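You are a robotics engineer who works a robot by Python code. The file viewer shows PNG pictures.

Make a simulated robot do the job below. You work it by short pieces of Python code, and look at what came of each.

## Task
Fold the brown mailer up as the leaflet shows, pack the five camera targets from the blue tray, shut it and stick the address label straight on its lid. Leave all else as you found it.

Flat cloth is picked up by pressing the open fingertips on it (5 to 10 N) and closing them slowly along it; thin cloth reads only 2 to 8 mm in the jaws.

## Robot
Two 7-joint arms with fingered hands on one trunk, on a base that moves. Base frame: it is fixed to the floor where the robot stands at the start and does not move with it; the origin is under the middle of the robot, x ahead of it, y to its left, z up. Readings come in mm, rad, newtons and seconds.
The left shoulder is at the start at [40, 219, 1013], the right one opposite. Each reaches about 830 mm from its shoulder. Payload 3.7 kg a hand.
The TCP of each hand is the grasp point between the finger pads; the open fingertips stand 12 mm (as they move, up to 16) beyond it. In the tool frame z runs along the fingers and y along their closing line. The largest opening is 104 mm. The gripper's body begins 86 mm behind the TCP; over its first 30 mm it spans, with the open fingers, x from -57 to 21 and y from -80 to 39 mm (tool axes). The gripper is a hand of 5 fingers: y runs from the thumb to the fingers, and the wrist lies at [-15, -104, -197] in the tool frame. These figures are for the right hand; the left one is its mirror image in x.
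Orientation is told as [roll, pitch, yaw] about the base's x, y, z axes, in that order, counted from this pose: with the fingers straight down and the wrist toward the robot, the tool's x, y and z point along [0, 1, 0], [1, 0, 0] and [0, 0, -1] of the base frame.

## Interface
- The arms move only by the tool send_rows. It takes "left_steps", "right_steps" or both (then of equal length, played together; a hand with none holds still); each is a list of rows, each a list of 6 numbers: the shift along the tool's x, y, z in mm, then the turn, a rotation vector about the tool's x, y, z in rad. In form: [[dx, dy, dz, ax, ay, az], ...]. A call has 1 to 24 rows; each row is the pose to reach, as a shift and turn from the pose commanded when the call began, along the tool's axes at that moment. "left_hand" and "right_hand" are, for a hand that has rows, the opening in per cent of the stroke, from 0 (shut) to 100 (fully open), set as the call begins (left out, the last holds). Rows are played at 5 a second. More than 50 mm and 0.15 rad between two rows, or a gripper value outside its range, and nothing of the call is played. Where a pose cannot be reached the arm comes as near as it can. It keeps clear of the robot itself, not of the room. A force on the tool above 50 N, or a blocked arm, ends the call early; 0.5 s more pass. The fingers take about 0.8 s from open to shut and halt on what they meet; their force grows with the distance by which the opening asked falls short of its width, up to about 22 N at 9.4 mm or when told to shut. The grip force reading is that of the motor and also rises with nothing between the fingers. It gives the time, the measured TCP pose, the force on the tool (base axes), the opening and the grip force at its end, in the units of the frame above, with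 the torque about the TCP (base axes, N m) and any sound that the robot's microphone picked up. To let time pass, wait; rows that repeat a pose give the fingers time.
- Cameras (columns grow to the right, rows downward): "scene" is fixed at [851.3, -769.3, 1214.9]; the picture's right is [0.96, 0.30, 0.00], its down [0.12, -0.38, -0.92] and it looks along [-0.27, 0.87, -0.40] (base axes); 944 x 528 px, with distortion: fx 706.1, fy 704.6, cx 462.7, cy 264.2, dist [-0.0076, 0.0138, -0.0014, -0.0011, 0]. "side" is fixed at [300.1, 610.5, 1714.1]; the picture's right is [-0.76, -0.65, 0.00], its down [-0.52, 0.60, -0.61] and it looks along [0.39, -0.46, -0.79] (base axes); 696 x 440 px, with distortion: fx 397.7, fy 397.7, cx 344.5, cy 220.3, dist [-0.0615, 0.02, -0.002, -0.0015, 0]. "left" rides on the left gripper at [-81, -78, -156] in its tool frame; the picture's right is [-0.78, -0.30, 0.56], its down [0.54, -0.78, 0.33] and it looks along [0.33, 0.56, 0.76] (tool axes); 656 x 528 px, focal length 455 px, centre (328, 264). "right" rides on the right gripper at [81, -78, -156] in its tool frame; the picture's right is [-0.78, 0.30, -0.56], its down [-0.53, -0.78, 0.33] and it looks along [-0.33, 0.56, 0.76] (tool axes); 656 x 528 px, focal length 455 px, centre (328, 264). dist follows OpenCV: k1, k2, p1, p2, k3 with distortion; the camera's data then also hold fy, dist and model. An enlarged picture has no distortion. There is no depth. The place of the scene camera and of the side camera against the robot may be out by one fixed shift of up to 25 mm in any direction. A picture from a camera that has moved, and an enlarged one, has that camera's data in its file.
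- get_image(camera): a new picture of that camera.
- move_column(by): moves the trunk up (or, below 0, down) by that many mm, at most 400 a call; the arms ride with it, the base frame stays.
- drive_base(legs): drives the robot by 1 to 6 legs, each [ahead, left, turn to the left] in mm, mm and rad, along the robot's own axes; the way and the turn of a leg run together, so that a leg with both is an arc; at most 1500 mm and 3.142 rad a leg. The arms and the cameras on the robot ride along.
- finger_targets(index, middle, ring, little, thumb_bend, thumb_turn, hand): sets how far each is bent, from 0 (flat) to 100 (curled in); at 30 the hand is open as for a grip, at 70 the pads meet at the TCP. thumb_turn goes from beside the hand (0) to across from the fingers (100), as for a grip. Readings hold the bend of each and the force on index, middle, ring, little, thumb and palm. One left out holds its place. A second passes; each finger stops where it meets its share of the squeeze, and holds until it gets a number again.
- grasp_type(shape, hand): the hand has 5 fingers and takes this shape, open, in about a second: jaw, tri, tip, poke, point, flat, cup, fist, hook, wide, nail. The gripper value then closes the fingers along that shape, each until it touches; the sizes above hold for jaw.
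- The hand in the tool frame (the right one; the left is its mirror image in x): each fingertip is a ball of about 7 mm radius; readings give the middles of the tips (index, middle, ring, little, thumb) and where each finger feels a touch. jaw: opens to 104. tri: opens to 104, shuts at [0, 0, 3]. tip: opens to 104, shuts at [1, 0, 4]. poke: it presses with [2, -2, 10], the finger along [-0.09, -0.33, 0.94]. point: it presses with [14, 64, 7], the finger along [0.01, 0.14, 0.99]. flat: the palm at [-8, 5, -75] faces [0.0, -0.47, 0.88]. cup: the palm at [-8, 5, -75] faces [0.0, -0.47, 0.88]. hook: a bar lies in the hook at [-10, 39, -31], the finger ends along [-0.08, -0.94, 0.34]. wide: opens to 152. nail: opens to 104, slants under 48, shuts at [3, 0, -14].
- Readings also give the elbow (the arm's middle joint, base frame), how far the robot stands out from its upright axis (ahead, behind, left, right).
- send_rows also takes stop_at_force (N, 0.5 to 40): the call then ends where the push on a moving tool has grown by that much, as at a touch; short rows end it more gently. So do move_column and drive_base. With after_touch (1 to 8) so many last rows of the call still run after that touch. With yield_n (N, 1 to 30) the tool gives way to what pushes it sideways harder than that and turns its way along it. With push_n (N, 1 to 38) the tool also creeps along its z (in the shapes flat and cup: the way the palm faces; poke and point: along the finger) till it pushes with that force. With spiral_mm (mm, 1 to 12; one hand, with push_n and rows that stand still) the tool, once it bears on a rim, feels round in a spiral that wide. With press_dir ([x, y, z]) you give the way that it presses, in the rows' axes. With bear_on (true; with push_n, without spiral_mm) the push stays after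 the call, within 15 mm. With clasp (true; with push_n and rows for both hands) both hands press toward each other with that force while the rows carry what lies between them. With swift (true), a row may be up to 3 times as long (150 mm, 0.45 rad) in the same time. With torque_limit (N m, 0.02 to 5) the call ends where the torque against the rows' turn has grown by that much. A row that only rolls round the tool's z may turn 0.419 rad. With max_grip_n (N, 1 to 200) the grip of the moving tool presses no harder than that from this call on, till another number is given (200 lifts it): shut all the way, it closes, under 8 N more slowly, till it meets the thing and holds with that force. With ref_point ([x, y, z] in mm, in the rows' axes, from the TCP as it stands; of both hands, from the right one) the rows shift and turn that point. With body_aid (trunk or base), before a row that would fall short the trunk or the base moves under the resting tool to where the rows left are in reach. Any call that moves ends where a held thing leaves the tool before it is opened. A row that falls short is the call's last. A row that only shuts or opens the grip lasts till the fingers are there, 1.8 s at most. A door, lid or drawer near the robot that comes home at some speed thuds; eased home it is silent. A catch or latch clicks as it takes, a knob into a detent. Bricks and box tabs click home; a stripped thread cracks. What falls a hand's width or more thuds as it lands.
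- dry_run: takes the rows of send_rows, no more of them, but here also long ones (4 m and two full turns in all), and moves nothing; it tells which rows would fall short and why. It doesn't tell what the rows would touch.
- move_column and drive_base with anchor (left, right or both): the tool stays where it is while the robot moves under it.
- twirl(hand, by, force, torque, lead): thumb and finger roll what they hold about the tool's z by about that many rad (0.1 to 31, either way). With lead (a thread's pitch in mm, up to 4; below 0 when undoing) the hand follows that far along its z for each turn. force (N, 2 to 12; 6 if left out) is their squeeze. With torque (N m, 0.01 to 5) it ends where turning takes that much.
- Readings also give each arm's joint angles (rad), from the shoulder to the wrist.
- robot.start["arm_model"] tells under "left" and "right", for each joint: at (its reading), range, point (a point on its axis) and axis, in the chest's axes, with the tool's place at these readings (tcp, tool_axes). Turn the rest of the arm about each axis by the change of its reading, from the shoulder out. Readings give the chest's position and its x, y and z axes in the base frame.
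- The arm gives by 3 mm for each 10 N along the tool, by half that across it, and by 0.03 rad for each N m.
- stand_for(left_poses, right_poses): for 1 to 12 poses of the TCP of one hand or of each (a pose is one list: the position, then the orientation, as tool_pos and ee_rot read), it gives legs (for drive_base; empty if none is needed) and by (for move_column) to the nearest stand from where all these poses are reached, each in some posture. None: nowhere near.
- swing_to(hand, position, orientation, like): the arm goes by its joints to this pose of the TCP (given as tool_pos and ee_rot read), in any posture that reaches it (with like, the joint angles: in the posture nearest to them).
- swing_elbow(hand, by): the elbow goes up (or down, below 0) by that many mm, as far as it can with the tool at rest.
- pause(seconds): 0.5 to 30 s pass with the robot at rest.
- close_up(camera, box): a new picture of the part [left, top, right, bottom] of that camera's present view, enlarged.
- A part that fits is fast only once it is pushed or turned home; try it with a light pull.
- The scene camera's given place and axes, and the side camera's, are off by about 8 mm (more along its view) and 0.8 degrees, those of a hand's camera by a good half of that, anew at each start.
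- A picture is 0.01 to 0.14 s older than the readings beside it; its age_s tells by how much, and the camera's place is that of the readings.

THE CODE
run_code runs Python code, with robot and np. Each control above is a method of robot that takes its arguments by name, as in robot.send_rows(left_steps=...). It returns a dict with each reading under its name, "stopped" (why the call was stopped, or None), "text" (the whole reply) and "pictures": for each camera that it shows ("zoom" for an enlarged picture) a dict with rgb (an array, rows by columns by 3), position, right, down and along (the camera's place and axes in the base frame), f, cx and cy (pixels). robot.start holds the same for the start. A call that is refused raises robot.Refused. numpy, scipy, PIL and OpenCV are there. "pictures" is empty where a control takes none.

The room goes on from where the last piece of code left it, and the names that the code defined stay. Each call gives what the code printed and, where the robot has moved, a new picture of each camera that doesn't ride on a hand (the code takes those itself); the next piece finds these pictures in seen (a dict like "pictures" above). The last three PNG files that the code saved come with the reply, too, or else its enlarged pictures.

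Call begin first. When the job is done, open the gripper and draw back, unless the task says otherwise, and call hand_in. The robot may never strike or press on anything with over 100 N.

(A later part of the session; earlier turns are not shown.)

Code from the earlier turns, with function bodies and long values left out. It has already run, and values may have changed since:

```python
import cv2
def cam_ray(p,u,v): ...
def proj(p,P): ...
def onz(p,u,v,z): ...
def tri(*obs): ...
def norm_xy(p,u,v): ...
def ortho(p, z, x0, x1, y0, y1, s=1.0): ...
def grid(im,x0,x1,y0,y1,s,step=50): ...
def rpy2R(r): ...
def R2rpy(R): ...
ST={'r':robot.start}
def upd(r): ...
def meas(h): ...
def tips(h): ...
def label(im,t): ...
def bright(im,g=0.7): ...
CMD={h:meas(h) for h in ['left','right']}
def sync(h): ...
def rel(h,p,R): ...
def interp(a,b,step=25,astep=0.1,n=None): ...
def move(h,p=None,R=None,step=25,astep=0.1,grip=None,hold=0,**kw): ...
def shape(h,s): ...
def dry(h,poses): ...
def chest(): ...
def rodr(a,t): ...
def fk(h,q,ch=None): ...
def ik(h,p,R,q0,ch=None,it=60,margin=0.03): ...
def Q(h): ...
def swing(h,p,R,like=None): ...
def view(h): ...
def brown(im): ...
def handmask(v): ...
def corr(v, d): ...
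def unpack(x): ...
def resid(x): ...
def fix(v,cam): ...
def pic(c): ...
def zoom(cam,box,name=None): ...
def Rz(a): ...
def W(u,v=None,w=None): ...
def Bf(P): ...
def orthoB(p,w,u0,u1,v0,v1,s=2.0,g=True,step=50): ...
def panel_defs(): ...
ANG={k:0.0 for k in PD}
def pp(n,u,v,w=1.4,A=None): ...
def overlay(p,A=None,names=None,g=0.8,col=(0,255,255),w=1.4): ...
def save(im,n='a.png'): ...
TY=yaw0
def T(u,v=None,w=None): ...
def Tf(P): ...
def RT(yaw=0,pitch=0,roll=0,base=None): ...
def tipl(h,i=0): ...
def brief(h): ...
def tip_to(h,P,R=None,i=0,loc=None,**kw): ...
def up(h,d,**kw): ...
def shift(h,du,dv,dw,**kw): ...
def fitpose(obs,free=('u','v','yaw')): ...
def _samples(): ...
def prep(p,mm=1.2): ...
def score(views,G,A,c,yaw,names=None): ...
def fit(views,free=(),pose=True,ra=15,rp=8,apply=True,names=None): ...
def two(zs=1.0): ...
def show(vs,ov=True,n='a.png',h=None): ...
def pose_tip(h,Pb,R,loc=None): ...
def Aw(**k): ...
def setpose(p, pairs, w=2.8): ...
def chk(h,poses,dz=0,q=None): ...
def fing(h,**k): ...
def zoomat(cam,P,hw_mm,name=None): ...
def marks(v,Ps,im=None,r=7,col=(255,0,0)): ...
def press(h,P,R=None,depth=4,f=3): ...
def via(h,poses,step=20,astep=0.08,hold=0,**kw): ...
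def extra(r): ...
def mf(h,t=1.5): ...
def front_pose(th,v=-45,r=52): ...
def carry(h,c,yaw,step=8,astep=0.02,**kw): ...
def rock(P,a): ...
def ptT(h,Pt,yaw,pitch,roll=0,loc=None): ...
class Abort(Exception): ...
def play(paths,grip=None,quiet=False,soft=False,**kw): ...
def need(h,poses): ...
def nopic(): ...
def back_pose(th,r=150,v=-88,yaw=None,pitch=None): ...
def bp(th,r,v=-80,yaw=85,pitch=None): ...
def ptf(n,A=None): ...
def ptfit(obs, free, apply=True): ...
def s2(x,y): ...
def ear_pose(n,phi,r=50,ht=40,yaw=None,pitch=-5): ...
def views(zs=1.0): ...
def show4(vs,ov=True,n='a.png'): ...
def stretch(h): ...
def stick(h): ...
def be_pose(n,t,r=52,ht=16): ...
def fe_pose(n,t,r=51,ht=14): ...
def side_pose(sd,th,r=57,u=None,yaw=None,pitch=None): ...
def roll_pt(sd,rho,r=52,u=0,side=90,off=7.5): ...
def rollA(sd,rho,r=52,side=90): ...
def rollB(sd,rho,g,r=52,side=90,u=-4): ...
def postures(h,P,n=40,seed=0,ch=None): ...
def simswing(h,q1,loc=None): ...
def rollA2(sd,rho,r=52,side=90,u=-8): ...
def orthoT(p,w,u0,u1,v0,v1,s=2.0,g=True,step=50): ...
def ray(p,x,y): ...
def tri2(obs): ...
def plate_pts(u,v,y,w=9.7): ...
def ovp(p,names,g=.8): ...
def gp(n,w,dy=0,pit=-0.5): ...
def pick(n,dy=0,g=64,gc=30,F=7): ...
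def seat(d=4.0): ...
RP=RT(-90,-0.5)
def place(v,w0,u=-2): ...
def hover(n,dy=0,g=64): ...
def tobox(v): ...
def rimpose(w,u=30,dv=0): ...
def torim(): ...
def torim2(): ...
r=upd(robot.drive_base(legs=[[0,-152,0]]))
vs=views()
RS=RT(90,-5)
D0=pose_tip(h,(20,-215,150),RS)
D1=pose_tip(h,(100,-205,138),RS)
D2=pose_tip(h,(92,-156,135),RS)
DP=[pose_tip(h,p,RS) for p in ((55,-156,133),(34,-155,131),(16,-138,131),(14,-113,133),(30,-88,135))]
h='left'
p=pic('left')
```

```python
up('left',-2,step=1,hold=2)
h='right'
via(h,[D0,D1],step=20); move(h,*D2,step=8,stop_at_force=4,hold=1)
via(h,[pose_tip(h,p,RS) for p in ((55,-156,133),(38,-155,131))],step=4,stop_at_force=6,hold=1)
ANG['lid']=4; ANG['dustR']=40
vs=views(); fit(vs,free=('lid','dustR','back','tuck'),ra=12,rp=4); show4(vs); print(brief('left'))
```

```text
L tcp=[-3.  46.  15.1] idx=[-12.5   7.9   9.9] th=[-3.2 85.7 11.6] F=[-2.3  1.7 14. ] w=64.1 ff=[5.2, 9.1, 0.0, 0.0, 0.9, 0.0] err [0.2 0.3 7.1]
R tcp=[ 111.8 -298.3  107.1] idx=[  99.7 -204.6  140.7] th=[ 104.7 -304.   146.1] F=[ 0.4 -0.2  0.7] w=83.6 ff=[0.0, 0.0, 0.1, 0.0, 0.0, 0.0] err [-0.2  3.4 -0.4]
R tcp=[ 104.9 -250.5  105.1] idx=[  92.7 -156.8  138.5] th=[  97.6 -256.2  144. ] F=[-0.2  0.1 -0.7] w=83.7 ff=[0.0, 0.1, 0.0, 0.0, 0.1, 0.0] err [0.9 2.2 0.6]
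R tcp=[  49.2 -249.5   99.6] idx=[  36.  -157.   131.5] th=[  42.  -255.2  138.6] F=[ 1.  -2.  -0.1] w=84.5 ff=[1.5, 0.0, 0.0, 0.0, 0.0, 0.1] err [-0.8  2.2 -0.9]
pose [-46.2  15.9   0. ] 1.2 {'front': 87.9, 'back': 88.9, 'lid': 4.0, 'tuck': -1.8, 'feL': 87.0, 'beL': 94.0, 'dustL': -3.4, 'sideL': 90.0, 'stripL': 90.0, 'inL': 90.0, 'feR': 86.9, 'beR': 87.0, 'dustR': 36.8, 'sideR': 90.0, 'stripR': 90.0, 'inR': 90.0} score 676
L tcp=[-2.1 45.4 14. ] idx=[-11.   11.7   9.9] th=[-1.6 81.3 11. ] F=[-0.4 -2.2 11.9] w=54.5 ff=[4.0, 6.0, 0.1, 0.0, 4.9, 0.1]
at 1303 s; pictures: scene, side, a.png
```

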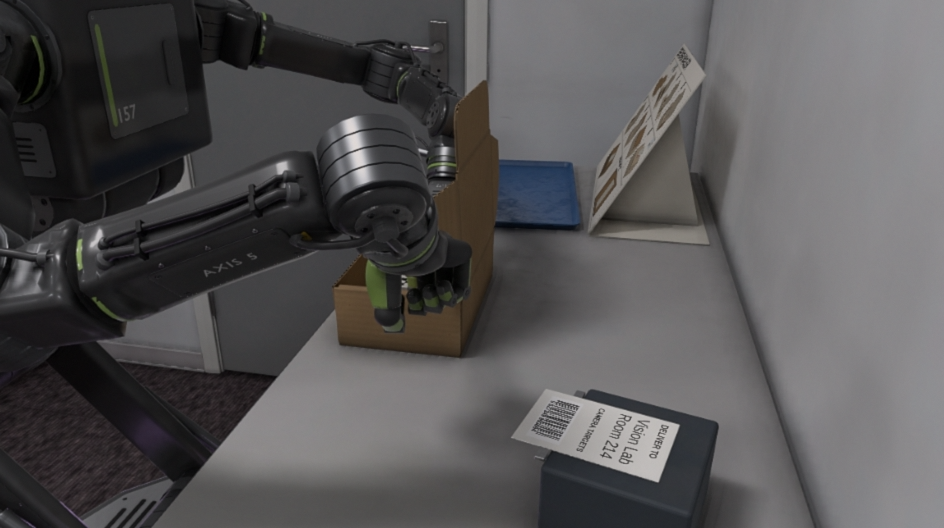

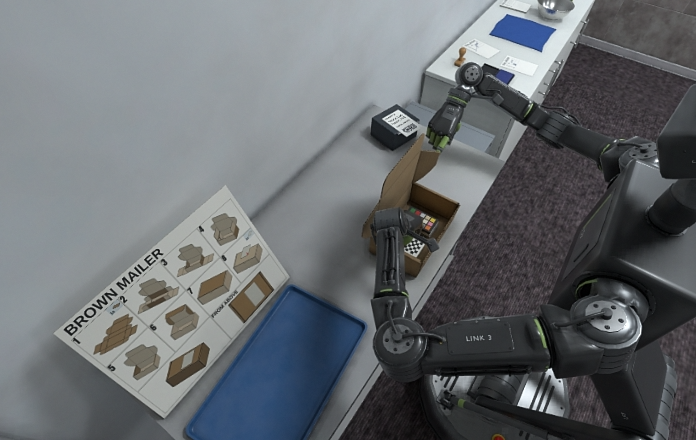

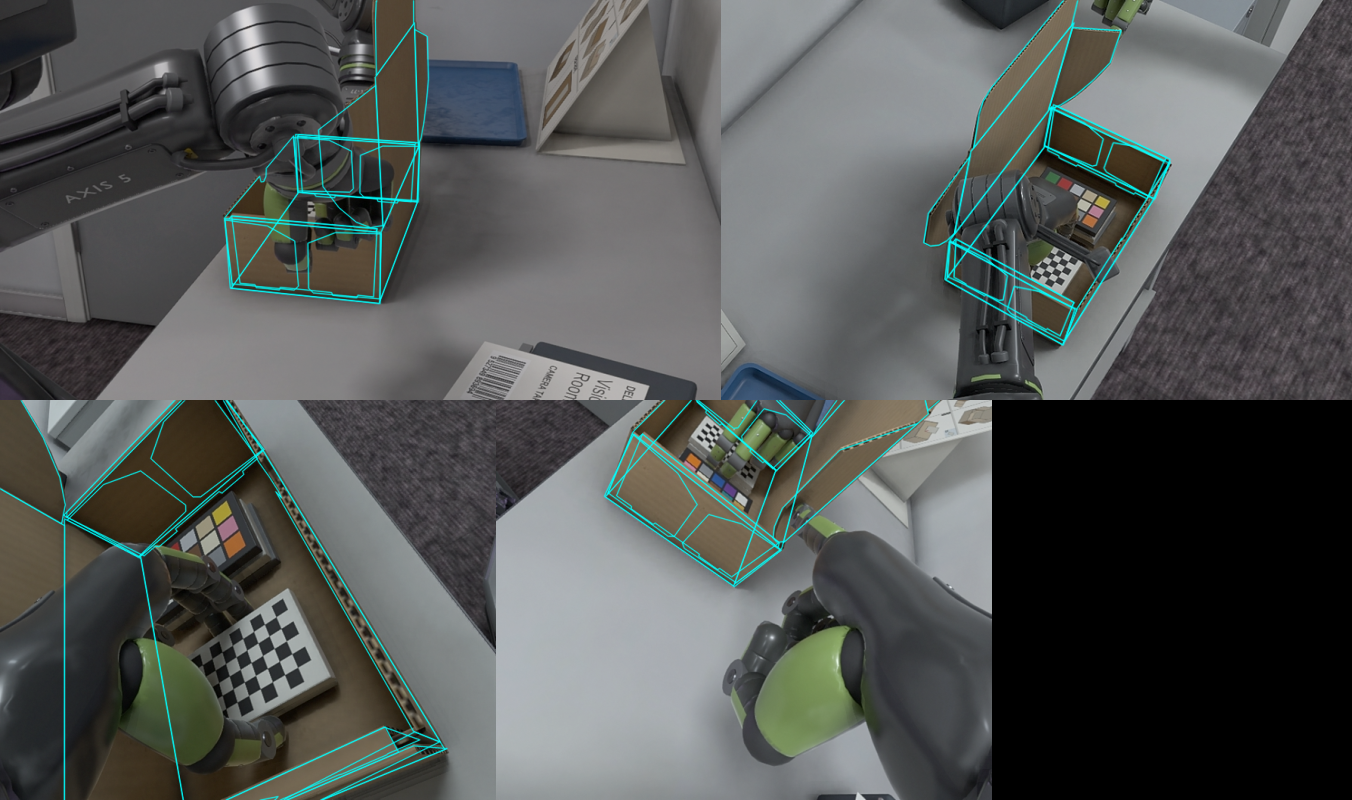

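```python
h='right'
def dust_pose(sd,psi,lid,b=50,a=60,R=None,off=7.0):
    s=1 if sd=='L' else -1; h='left' if s>0 else 'right'
    return pose_tip(h,pp('dust'+sd,143.5+a,s*(104.5+b),-off,Aw(**{'dust'+sd:psi,'lid':lid})),RT(-s*90,-5) if R is None else R)
play({h:[dust_pose('R',ps,np.interp(ps,[45,70,100],[4,3,0]),b=np.interp(ps,[40,60],[55,50])) for ps in np.arange(44,105,4.)]},stop_at_force=7)
ANG['lid']=0; ANG['dustR']=100
vs=views(); fit(vs,free=('lid','dustR','back','tuck'),ra=10,rp=4); show4(vs); print(brief('left'))
```

```text
R tcp=[  33.7 -194.1  103.9] idx=[ 26.3 -96.6 143.8] th=[  26.5 -199.9  142.8] F=[-0.1 -1.6  0.4] w=88.4 ff=[1.9, 0.0, 0.0, 0.0, 0.0, 0.0] err [-1.8  3.1  0.1]
pose [-46.9  17.9   0. ] 1.1 {'front': 87.9, 'back': 88.9, 'lid': -0.2, 'tuck': -2.0, 'feL': 87.0, 'beL': 94.0, 'dustL': -3.4, 'sideL': 90.0, 'stripL': 90.0, 'inL': 90.0, 'feR': 86.9, 'beR': 87.0, 'dustR': 106.6, 'sideR': 90.0, 'stripR': 90.0, 'inR': 90.0} score 697
L tcp=[-1.5 43.3 14. ] idx=[-10.4   9.6   9.9] th=[-0.9 80.4 11.2] F=[-0.4 -2.1 13. ] w=54.5 ff=[4.1, 6.0, 0.1, 0.1, 4.6, 0.0]
at 1307 s; pictures: scene, side, a.png
```

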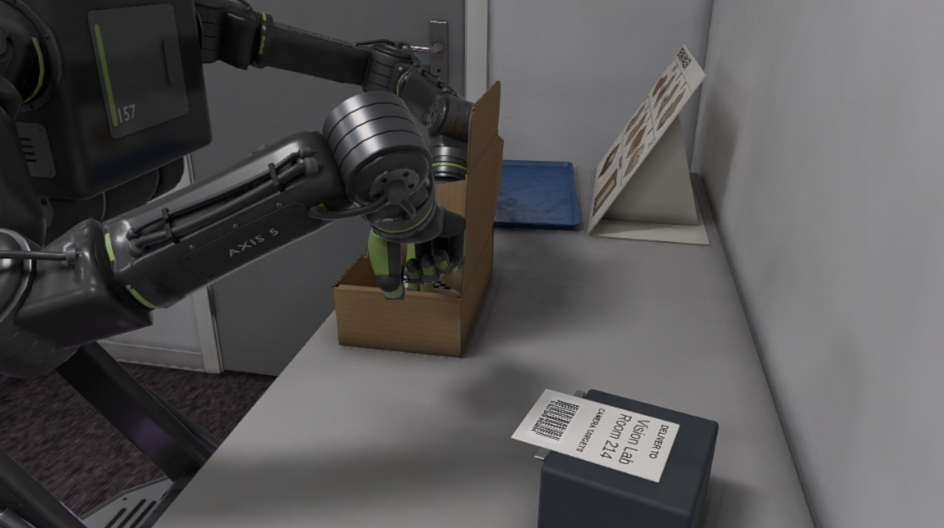

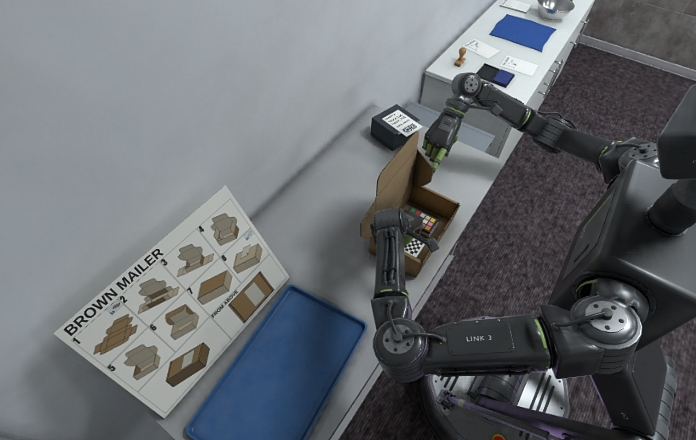

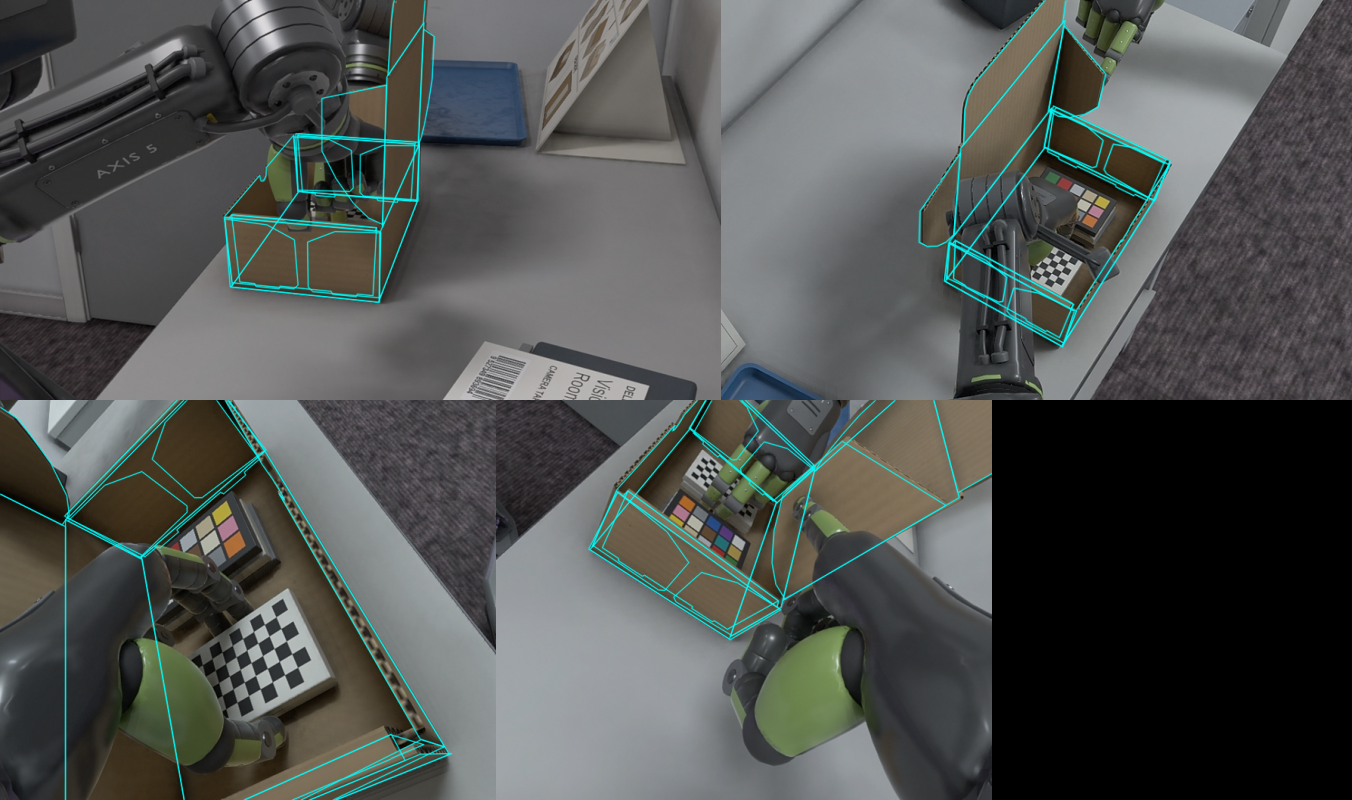

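```python
h='right'
play({h:[dust_pose('R',ps,0) for ps in (100,95,90,85,80,75,70)]+[pose_tip(h,(15,-160,135),RS)]*2})
ANG['dustR']=85
vs=views(); fit(vs,free=('lid','dustR','back'),ra=8,rp=3); 
z=zoomat('side',W(40,-104,130),70); show([z,vs[3]])
```

```text
R tcp=[  26.  -254.3  104.6] idx=[  13.9 -159.6  138.3] th=[  18.8 -260.   143.5] F=[-0.1 -0.7  1.1] w=85.3 ff=[0.1, 0.0, 0.0, 0.0, 0.0, 0.0] err [-0.9  2.4  0.1]
pose [-46.6  17.6   0. ] 1.0 {'front': 87.9, 'back': 89.4, 'lid': 1.9, 'tuck': -2.0, 'feL': 87.0, 'beL': 94.0, 'dustL': -3.4, 'sideL': 90.0, 'stripL': 90.0, 'inL': 90.0, 'feR': 86.9, 'beR': 87.0, 'dustR': 71.9, 'sideR': 90.0, 'stripR': 90.0, 'inR': 90.0} score 695
at 1309 s; pictures: scene, side, a.png
```

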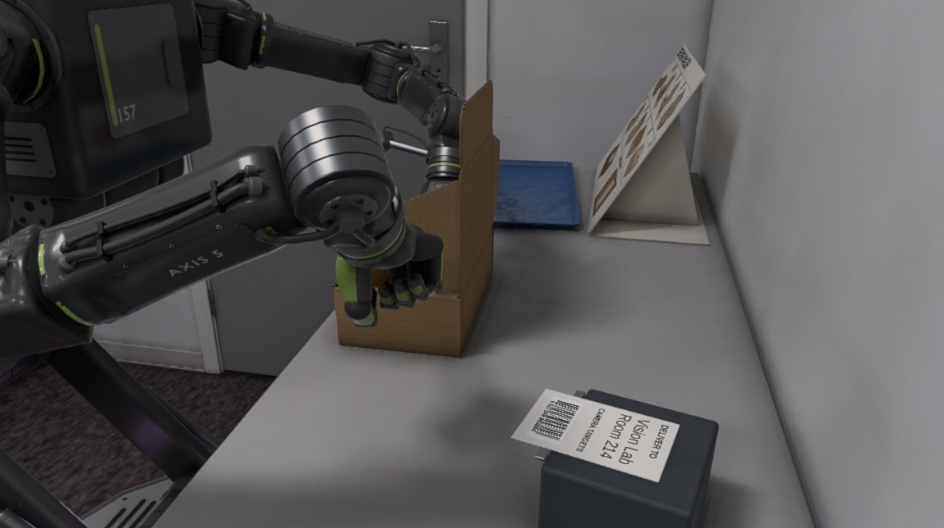

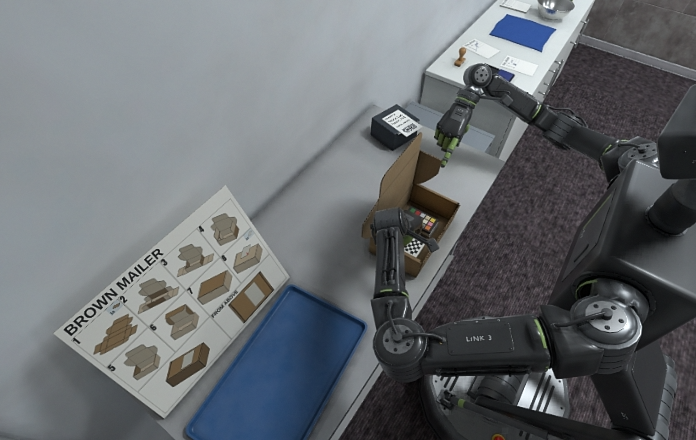

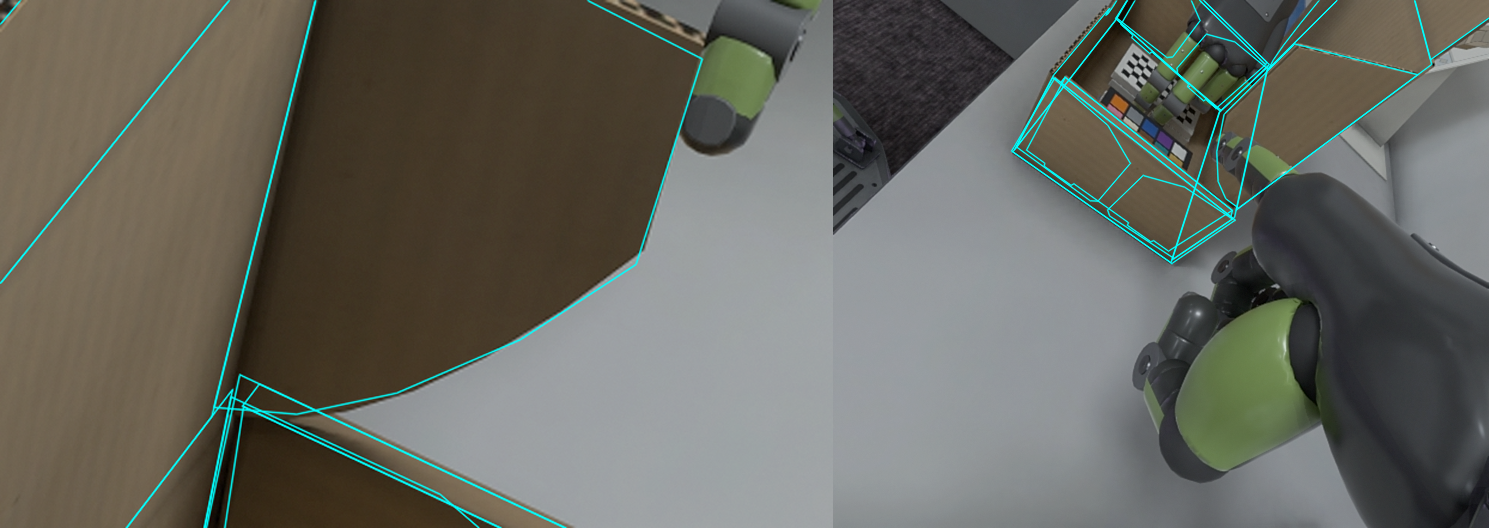

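```python
h='right'
fit(vs,free=('dustR','lid'),ra=8,rp=2)
play({h:[dust_pose('R',ps,np.interp(ps,[90,120],[0,-4])) for ps in np.arange(70,121,5.)]+[dust_pose('R',120,-4)]},stop_at_force=7)
ANG['dustR']=121; ANG['lid']=-3
vs=views(); fit(vs,free=('lid','dustR','back'),ra=8,rp=3)
play({h:[dust_pose('R',ps,np.interp(ps,[90,120],[0,-4])) for ps in np.arange(115,74,-5.)]+[pose_tip(h,(15,-160,150),RS)]*2})
ANG['dustR']=86
vs=views(); fit(vs,free=('lid','dustR','back'),ra=8,rp=3); 
z=zoomat('side',W(40,-104,140),90); show([z,vs[3]])
```

```text
pose [-46.6  17.6   0. ] 1.0 {'front': 87.9, 'back': 89.4, 'lid': 1.9, 'tuck': -2.0, 'feL': 87.0, 'beL': 94.0, 'dustL': -3.4, 'sideL': 90.0, 'stripL': 90.0, 'inL': 90.0, 'feR': 86.9, 'beR': 87.0, 'dustR': 71.8, 'sideR': 90.0, 'stripR': 90.0, 'inR': 90.0} score 695
R tcp=[  40.8 -181.8  106.3] idx=[ 24.9 -91.5 136.1] th=[  33.6 -187.6  145.2] F=[-0.5 -1.2  0.2] w=81.8 ff=[1.4, 0.0, 0.0, 0.1, 0.1, 0.0] err [-0.9  1.7 -0.1]
pose [-46.5  17.7   0. ] 1.0 {'front': 87.9, 'back': 90.0, 'lid': -0.5, 'tuck': -2.0, 'feL': 87.0, 'beL': 94.0, 'dustL': -3.4, 'sideL': 90.0, 'stripL': 90.0, 'inL': 90.0, 'feR': 86.9, 'beR': 87.0, 'dustR': 118.2, 'sideR': 90.0, 'stripR': 90.0, 'inR': 90.0} score 719
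R tcp=[  28.5 -256.4  119.9] idx=[  17.1 -162.5  152. ] th=[  21.4 -262.1  158.9] F=[0.8 0.4 0.2] w=84.4 ff=[0.1, 0.0, 0.1, 0.0, 0.1, 0.1] err [1.6 0.3 0.4]
pose [-46.1  16.9   0. ] 1.3 {'front': 87.9, 'back': 90.0, 'lid': -2.8, 'tuck': -2.0, 'feL': 87.0, 'beL': 94.0, 'dustL': -3.4, 'sideL': 90.0, 'stripL': 90.0, 'inL': 90.0, 'feR': 86.9, 'beR': 87.0, 'dustR': 82.7, 'sideR': 90.0, 'stripR': 90.0, 'inR': 90.0} score 726
at 1316 s; pictures: scene, side, a.png
```

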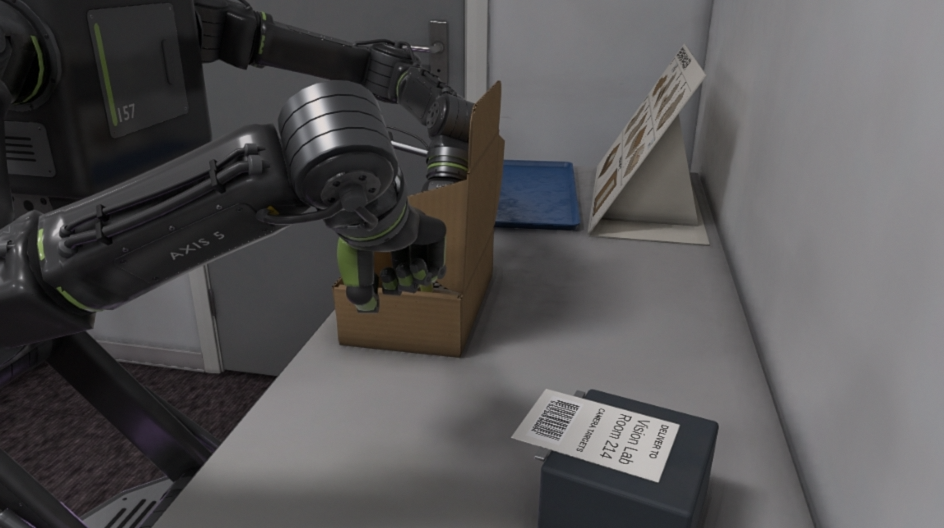

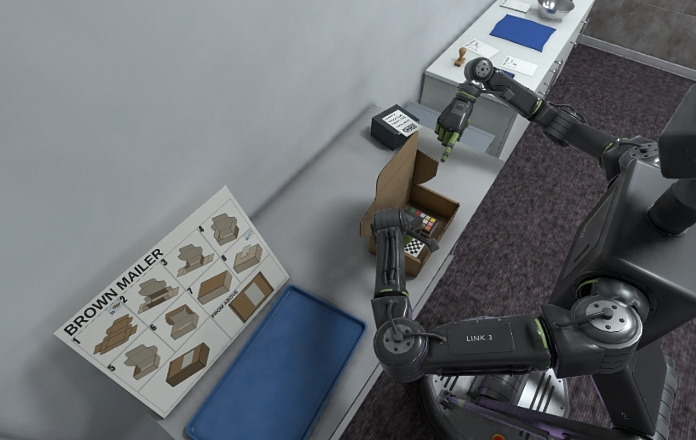

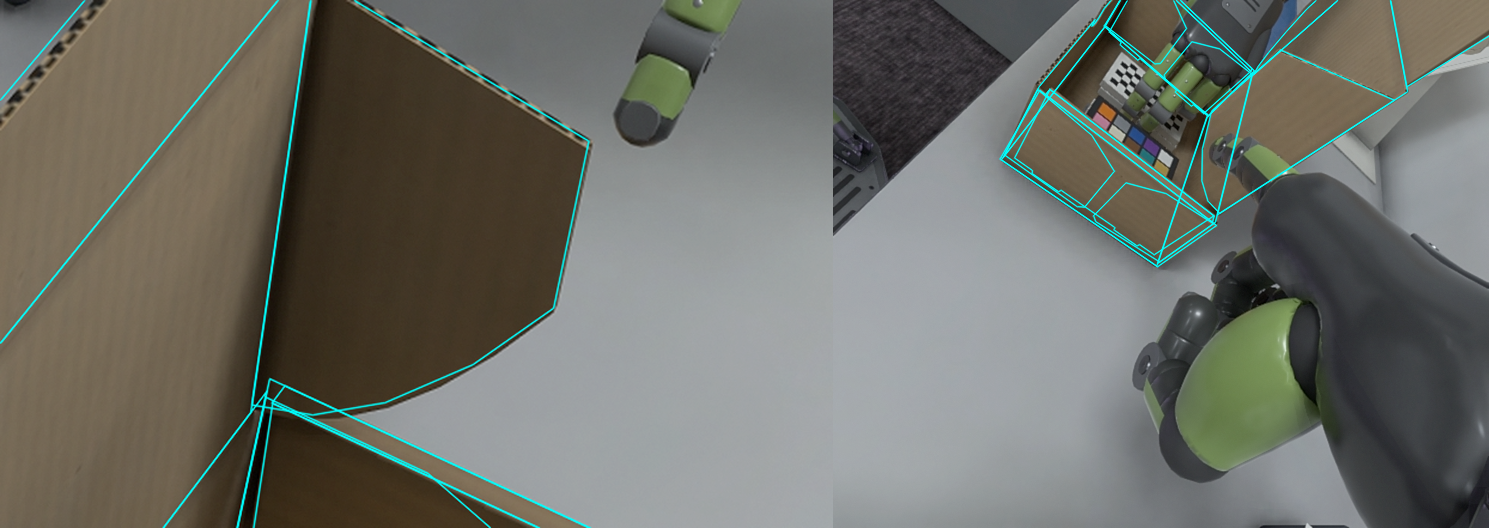

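```python
h='right'
play({h:[dust_pose('R',ps,np.interp(ps,[90,120],[-2,-4]),b=48) for ps in (70,76,82,88,94,100,105,110,115,119,123,126,126)]},stop_at_force=7)
ANG['dustR']=124; ANG['lid']=-3
vs=views(); fit(vs,free=('lid','dustR','back'),ra=8,rp=3)
play({h:[dust_pose('R',ps,np.interp(ps,[90,120],[-2,-4]),b=48) for ps in np.arange(121,78,-5.)]+[pose_tip(h,(15,-160,150),RS)]*2})
ANG['dustR']=88
vs=views(); fit(vs,free=('lid','dustR','back'),ra=8,rp=3); 
z=zoomat('side',W(40,-104,140),90); show([z,vs[3]])
```

```text
R tcp=[  44.2 -177.2  105.3] idx=[ 29.9 -81.2 141.3] th=[  37.1 -182.9  144.3] F=[-0.9 -1.7 -0.2] w=85.3 ff=[1.7, 0.1, 0.1, 0.0, 0.0, 0.1] err [ 0.2  2.6 -0.5]
pose [-46.3  17.8   0. ] 1.1 {'front': 87.9, 'back': 90.0, 'lid': -4.0, 'tuck': -2.0, 'feL': 87.0, 'beL': 94.0, 'dustL': -3.4, 'sideL': 90.0, 'stripL': 90.0, 'inL': 90.0, 'feR': 86.9, 'beR': 87.0, 'dustR': 127.4, 'sideR': 90.0, 'stripR': 90.0, 'inR': 90.0} score 725
R tcp=[  29.1 -255.6  119.3] idx=[  16.9 -162.2  152.3] th=[  22.  -261.3  158.3] F=[-0.1  0.   0.3] w=84.3 ff=[0.1, 0.0, 0.1, 0.0, 0.1, 0.1] err [ 2.2  1.2 -0.2]
pose [-46.3  18.    0. ] 1.1 {'front': 87.9, 'back': 90.0, 'lid': -3.3, 'tuck': -2.0, 'feL': 87.0, 'beL': 94.0, 'dustL': -3.4, 'sideL': 90.0, 'stripL': 90.0, 'inL': 90.0, 'feR': 86.9, 'beR': 87.0, 'dustR': 85.0, 'sideR': 90.0, 'stripR': 90.0, 'inR': 90.0} score 713
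at 1323 s; pictures: scene, side, a.png
```

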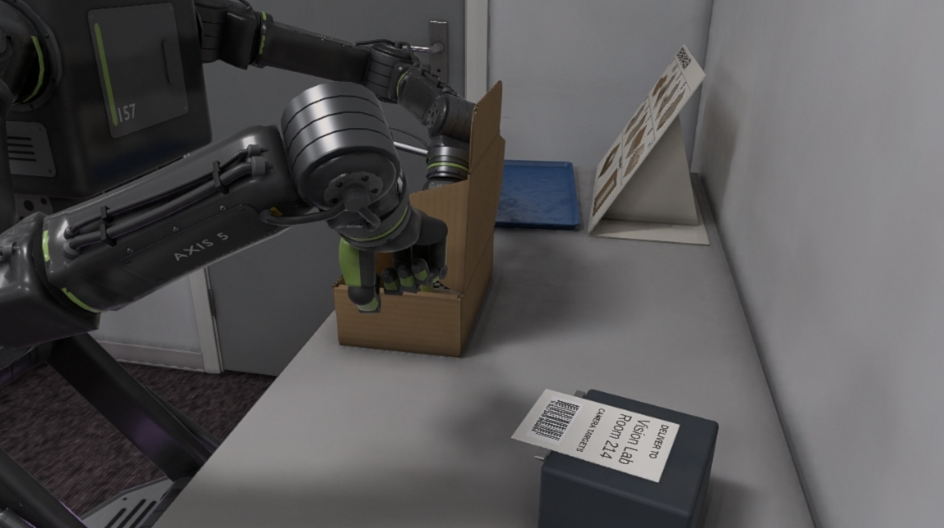

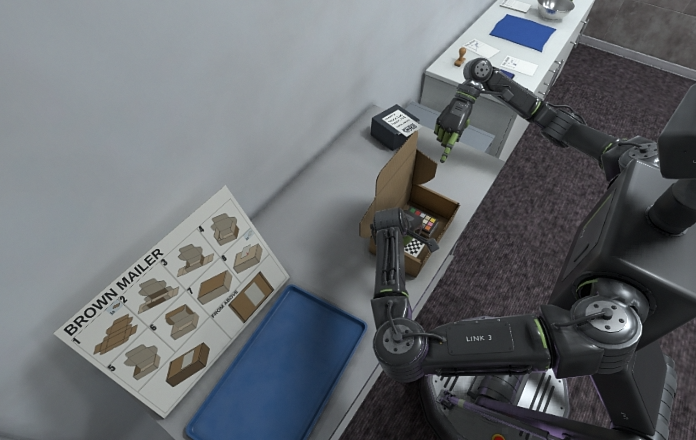

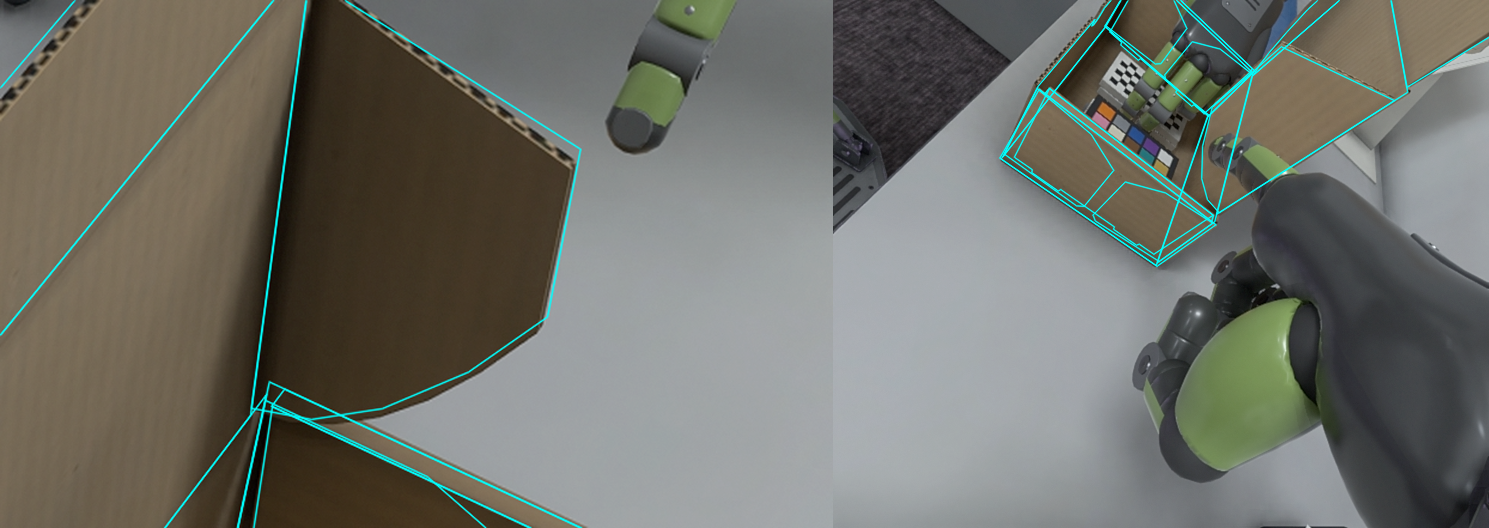

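```python
ANG['dustR']=90.5
h='right'; via(h,[pose_tip(h,(-30,-200,180),RS),(W(-110,-220,200),RT(55,0))],quiet=True); shape(h,'poke')
h='left'; sync(h); move(h,CMD[h][0]+[0,0,1.5],hold=3,grip=61); up(h,3,step=1,hold=3); print(Bf(tips(h)[[0,1,4]]).round(1))
p=pic('left')
save(np.hstack([bright(p['rgb'],.7),cv2.resize(orthoB(p,17,-80,80,-120,120,s=4,step=10),(792,528))]))
```

```text
L tcp=[-2.5 45.6 14.8] idx=[-11.3   8.3  10.4] th=[-2.3 88.6 11.5] F=[-0.2  4.7 11.2] w=62.4 ff=[9.6, 2.1, 0.1, 0.0, 0.1, 0.0] err [-0.4  2.2 -0.7]
L tcp=[-2.9 43.4 14.4] idx=[-13.4   4.5  10.2] th=[-2.9 84.3 12. ] F=[1.  1.3 5.9] w=62.5 ff=[1.3, 4.3, 0.0, 0.0, 0.0, 0.1] err [-0.9  0.  -4.1]
[[-13.4   4.5  10.2]
 [  4.7   6.6  11.5]
 [ -2.9  84.3  12. ]]
at 1330 s; pictures: scene, side, a.png
```

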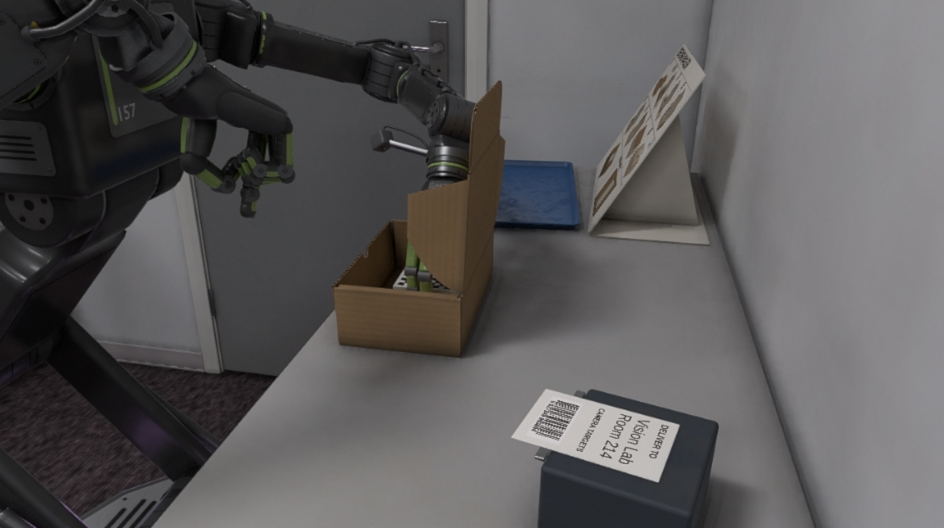

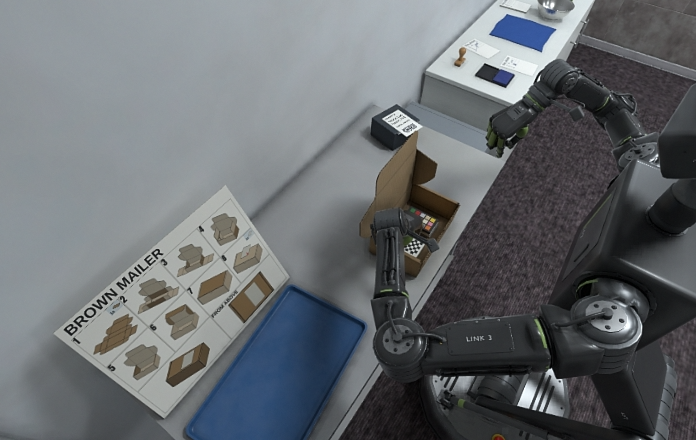

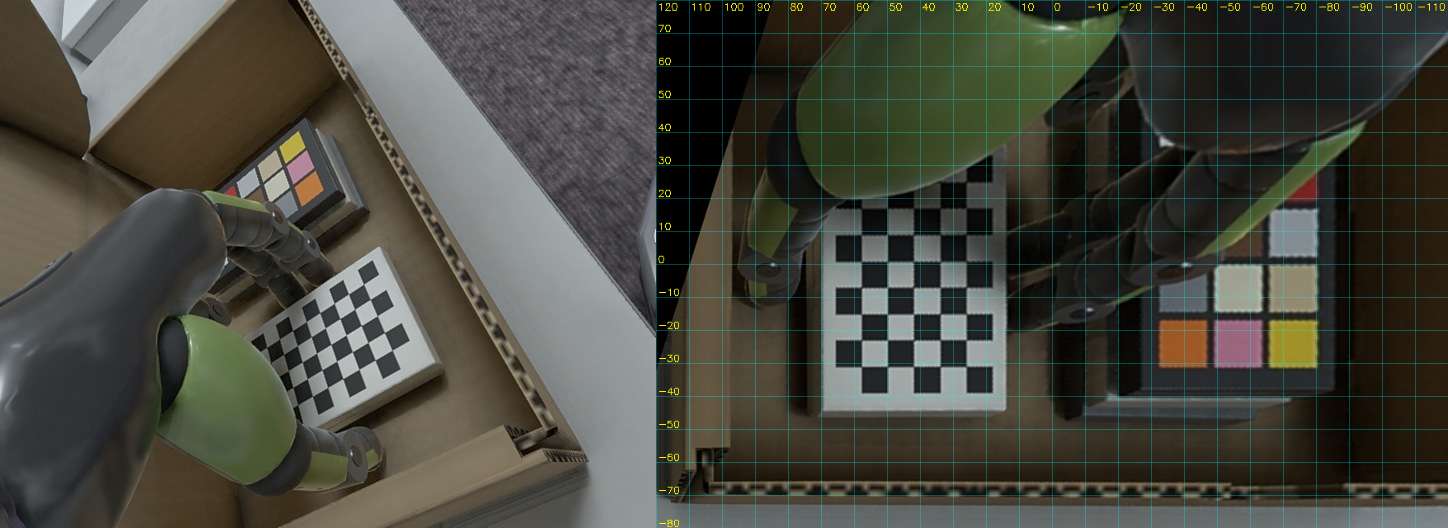

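```python
h='left'
move(h,W(-3,43,30),RT(-90,0.5),step=1.5,stop_at_force=12); move(h,W(-8,43,115),RP,step=12,quiet=True)
p=pic('left')
via(h,[(W(-40,160,170),RP),(W(-60,250,190),RT(-75,0))],quiet=True); stick(h)
h='right'; RH=RT(8,0)
via(h,[(W(-100,-80,170),RT(30,0)),(W(-12,-5,125),RH)],hold=1); print(ST['r']['right_fingertips'])
vs=views(); fit(vs,free=('lid','dustL','back'),ra=5,rp=3); show4(vs)
save(orthoB(p,10,-80,80,-120,120,s=4,step=10),'b.png')
```

```text
L tcp=[-5.4 45.1 22.1] idx=[-13.9   6.6  17.3] th=[-6.3 85.3 19.4] F=[-1.1 -0.5  0.3] w=62.9 ff=[0.0, 0.0, 0.1, 0.0, 0.0, 0.0] err [-2.4  2.1 -7.9]
[28.0, 93.0, 95.0, 95.0, 100.0, 100.0] [-9.2, 63.7, 0.3]
[0.0, 93.0, 95.0, 95.0, 100.0, 100.0] [-11.6, 95.8, -23.2]
R tcp=[-13.2  -4.3 126.4] idx=[-13.3  -3.3 123.2] th=[-17.5   0.9 167.3] F=[-0.5  0.1 -0.5] w=0.1 ff=[0.1, 0.1, 0.1, 0.1, 0.0, 0.0] err [-1.2  0.7  1.4]
[[1.0, 0.1, 3.2], [-8.8, -3.9, -47.4], [-24.7, -6.8, -54.3], [-36.5, -9.7, -62.4], [5.6, -3.5, -40.9]]
pose [-46.   18.2   0. ] 0.9 {'front': 87.9, 'back': 90.0, 'lid': -3.1, 'tuck': -2.0, 'feL': 87.0, 'beL': 94.0, 'dustL': -1.6, 'sideL': 90.0, 'stripL': 90.0, 'inL': 90.0, 'feR': 86.9, 'beR': 87.0, 'dustR': 90.5, 'sideR': 90.0, 'stripR': 90.0, 'inR': 90.0} score 753
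at 1349 s; pictures: scene, side, a.png, b.png
```

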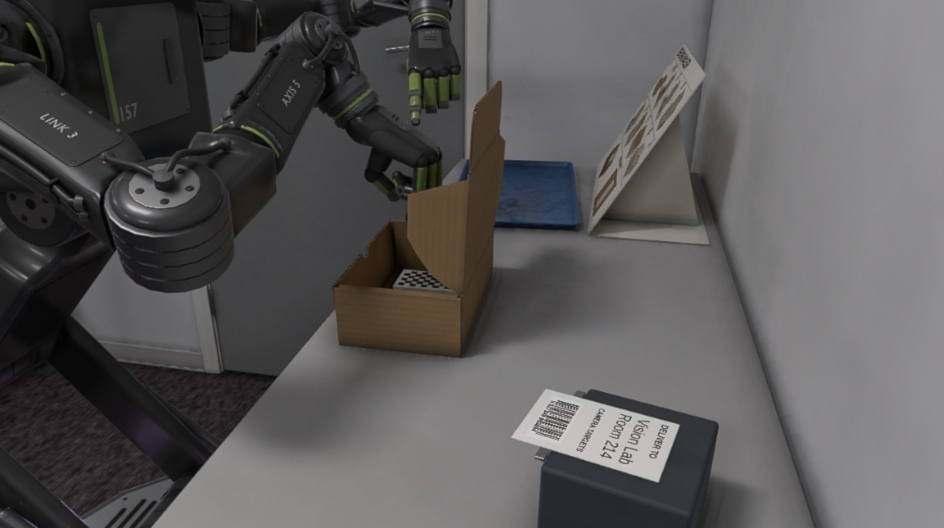

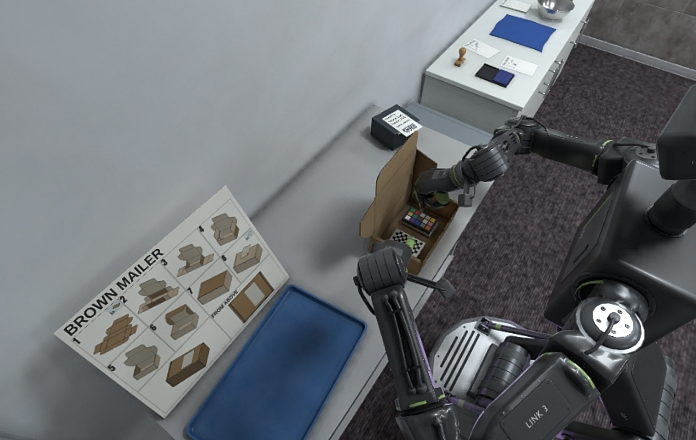

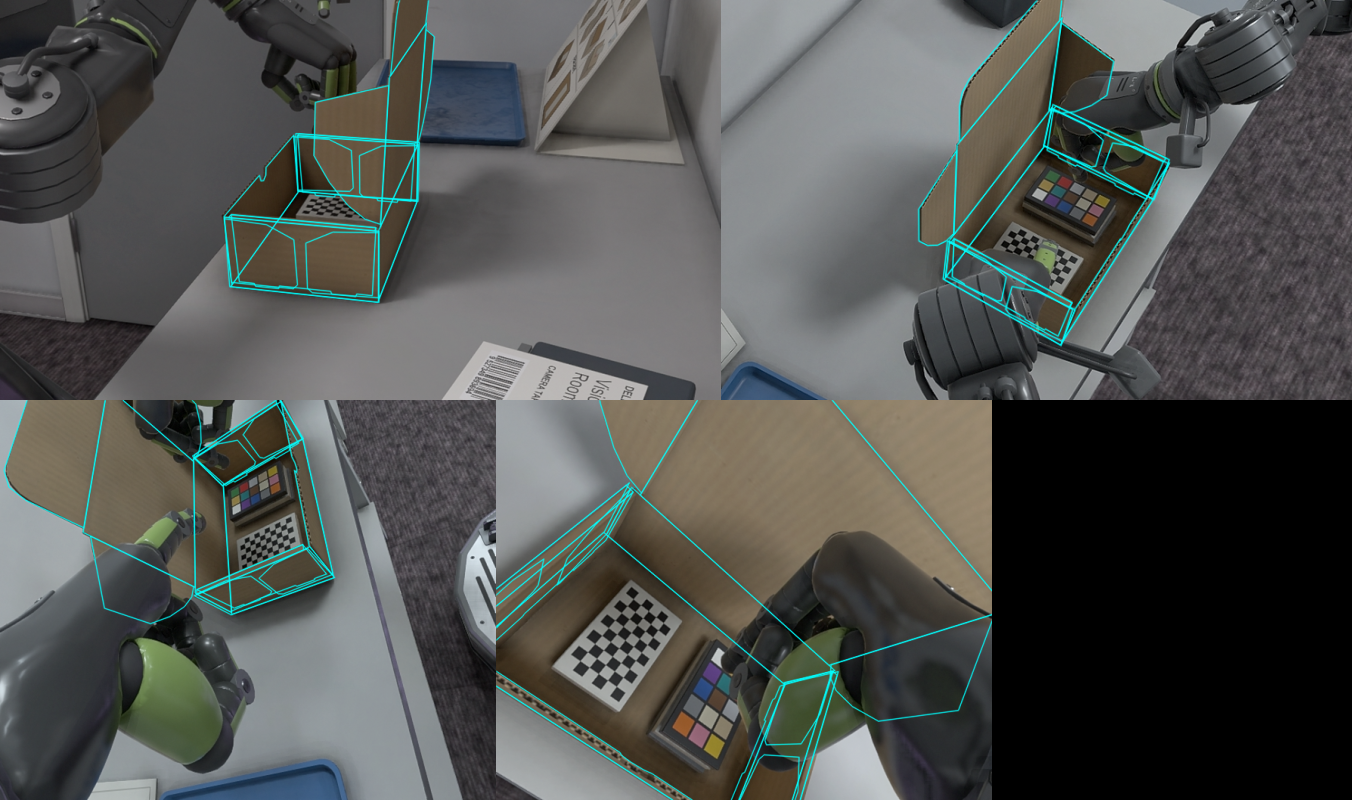

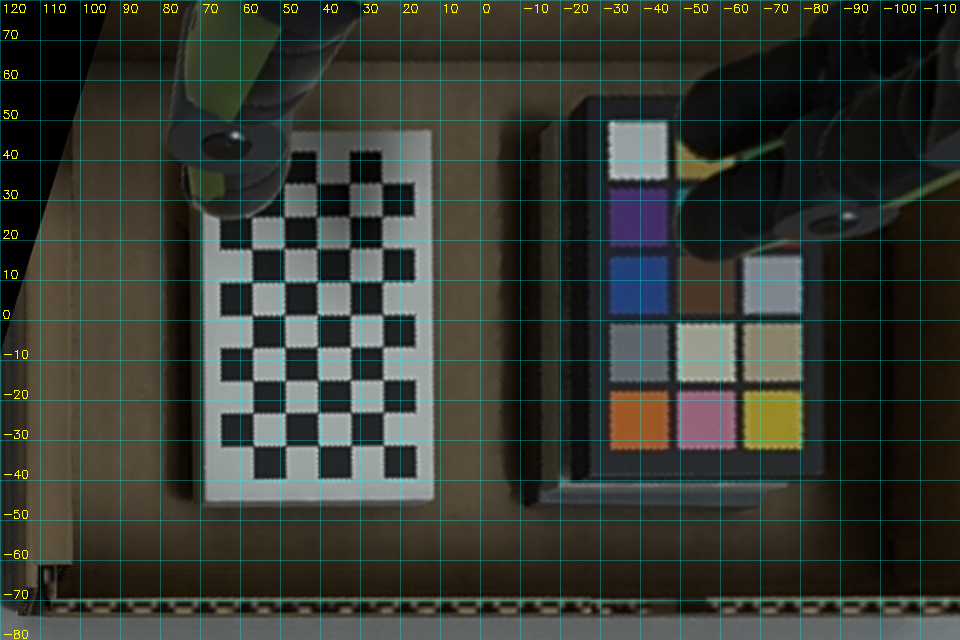

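```python
h='right'
move(h,W(5,0,60),RH,step=12,stop_at_force=4,quiet=True); move(h,W(12,0,26),RH,step=6,stop_at_force=4,quiet=True)
press(h,W(12,0,8),RH,depth=5.5,f=3); print(ST['r']['right_touch'])
h='left'; RS=RT(-90,-5)
D0=pose_tip(h,(20,215,160),RS); D1=pose_tip(h,(104,205,138),RS); D2=pose_tip(h,(97,156,135),RS)
DP=[pose_tip(h,p,RS) for p in ((55,156,133),(38,155,131))]
need(h,[D0,D1,D2]+DP)
via(h,[D0,D1],step=20,quiet=True); move(h,*D2,step=8,stop_at_force=4,hold=1)
via(h,DP,step=4,stop_at_force=6,hold=1)
ANG['lid']=8; ANG['dustL']=34
vs=views(); fit(vs,free=('lid','dustL','back','tuck'),ra=12,rp=4); show4(vs); print(brief('right'))
```

```text
STOPPED stopped in row 10 (right hand): the force on the tool changed by as mu
R tcp=[12.  -0.2 13.4] idx=[ 9.7  2.1 11.6] th=[ 7.5  4.8 54.3] F=[ 1.6 -1.   8.7] w=0.1 ff=[9.0, 0.0, 0.0, 0.1, 0.1, 0.0] err [ 0.4 -1.   5.2]
[[4.6, 2.9, 9.9], None, None, None, None]
L tcp=[109.8 253.8  97.6] idx=[ 97.7 160.6 130.2] th=[102.9 257.8 137.4] F=[ 0.3 -0.3 -0.3] w=84.4 ff=[0.1, 0.0, 0.0, 0.1, 0.0, 0.1] err [ 0.8  1.1 -6.9]
L tcp=[ 50.6 253.1  95.9] idx=[ 46.8 154.5 135.3] th=[ 43.8 257.  135.8] F=[ 1.8  0.8 -0.2] w=88.8 ff=[1.8, 0.0, 0.0, 0.1, 0.0, 0.0] err [ 0.6  1.4 -4.6]
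pose [-50.3  17.9   0. ] 3.4 {'front': 87.9, 'back': 90.0, 'lid': 9.8, 'tuck': -2.4, 'feL': 87.0, 'beL': 94.0, 'dustL': 7.6, 'sideL': 90.0, 'stripL': 90.0, 'inL': 90.0, 'feR': 86.9, 'beR': 87.0, 'dustR': 90.5, 'sideR': 90.0, 'stripR': 90.0, 'inR': 90.0} score 612
R tcp=[15.1  1.3  9.8] idx=[ 5.4  3.5 10.3] th=[11.1  6.5 50.7] F=[-1.9  0.2  6. ] w=0.1 ff=[5.9, 0.1, 0.0, 0.1, 0.0, 0.0]
at 1368 s; pictures: scene, side, a.png
```

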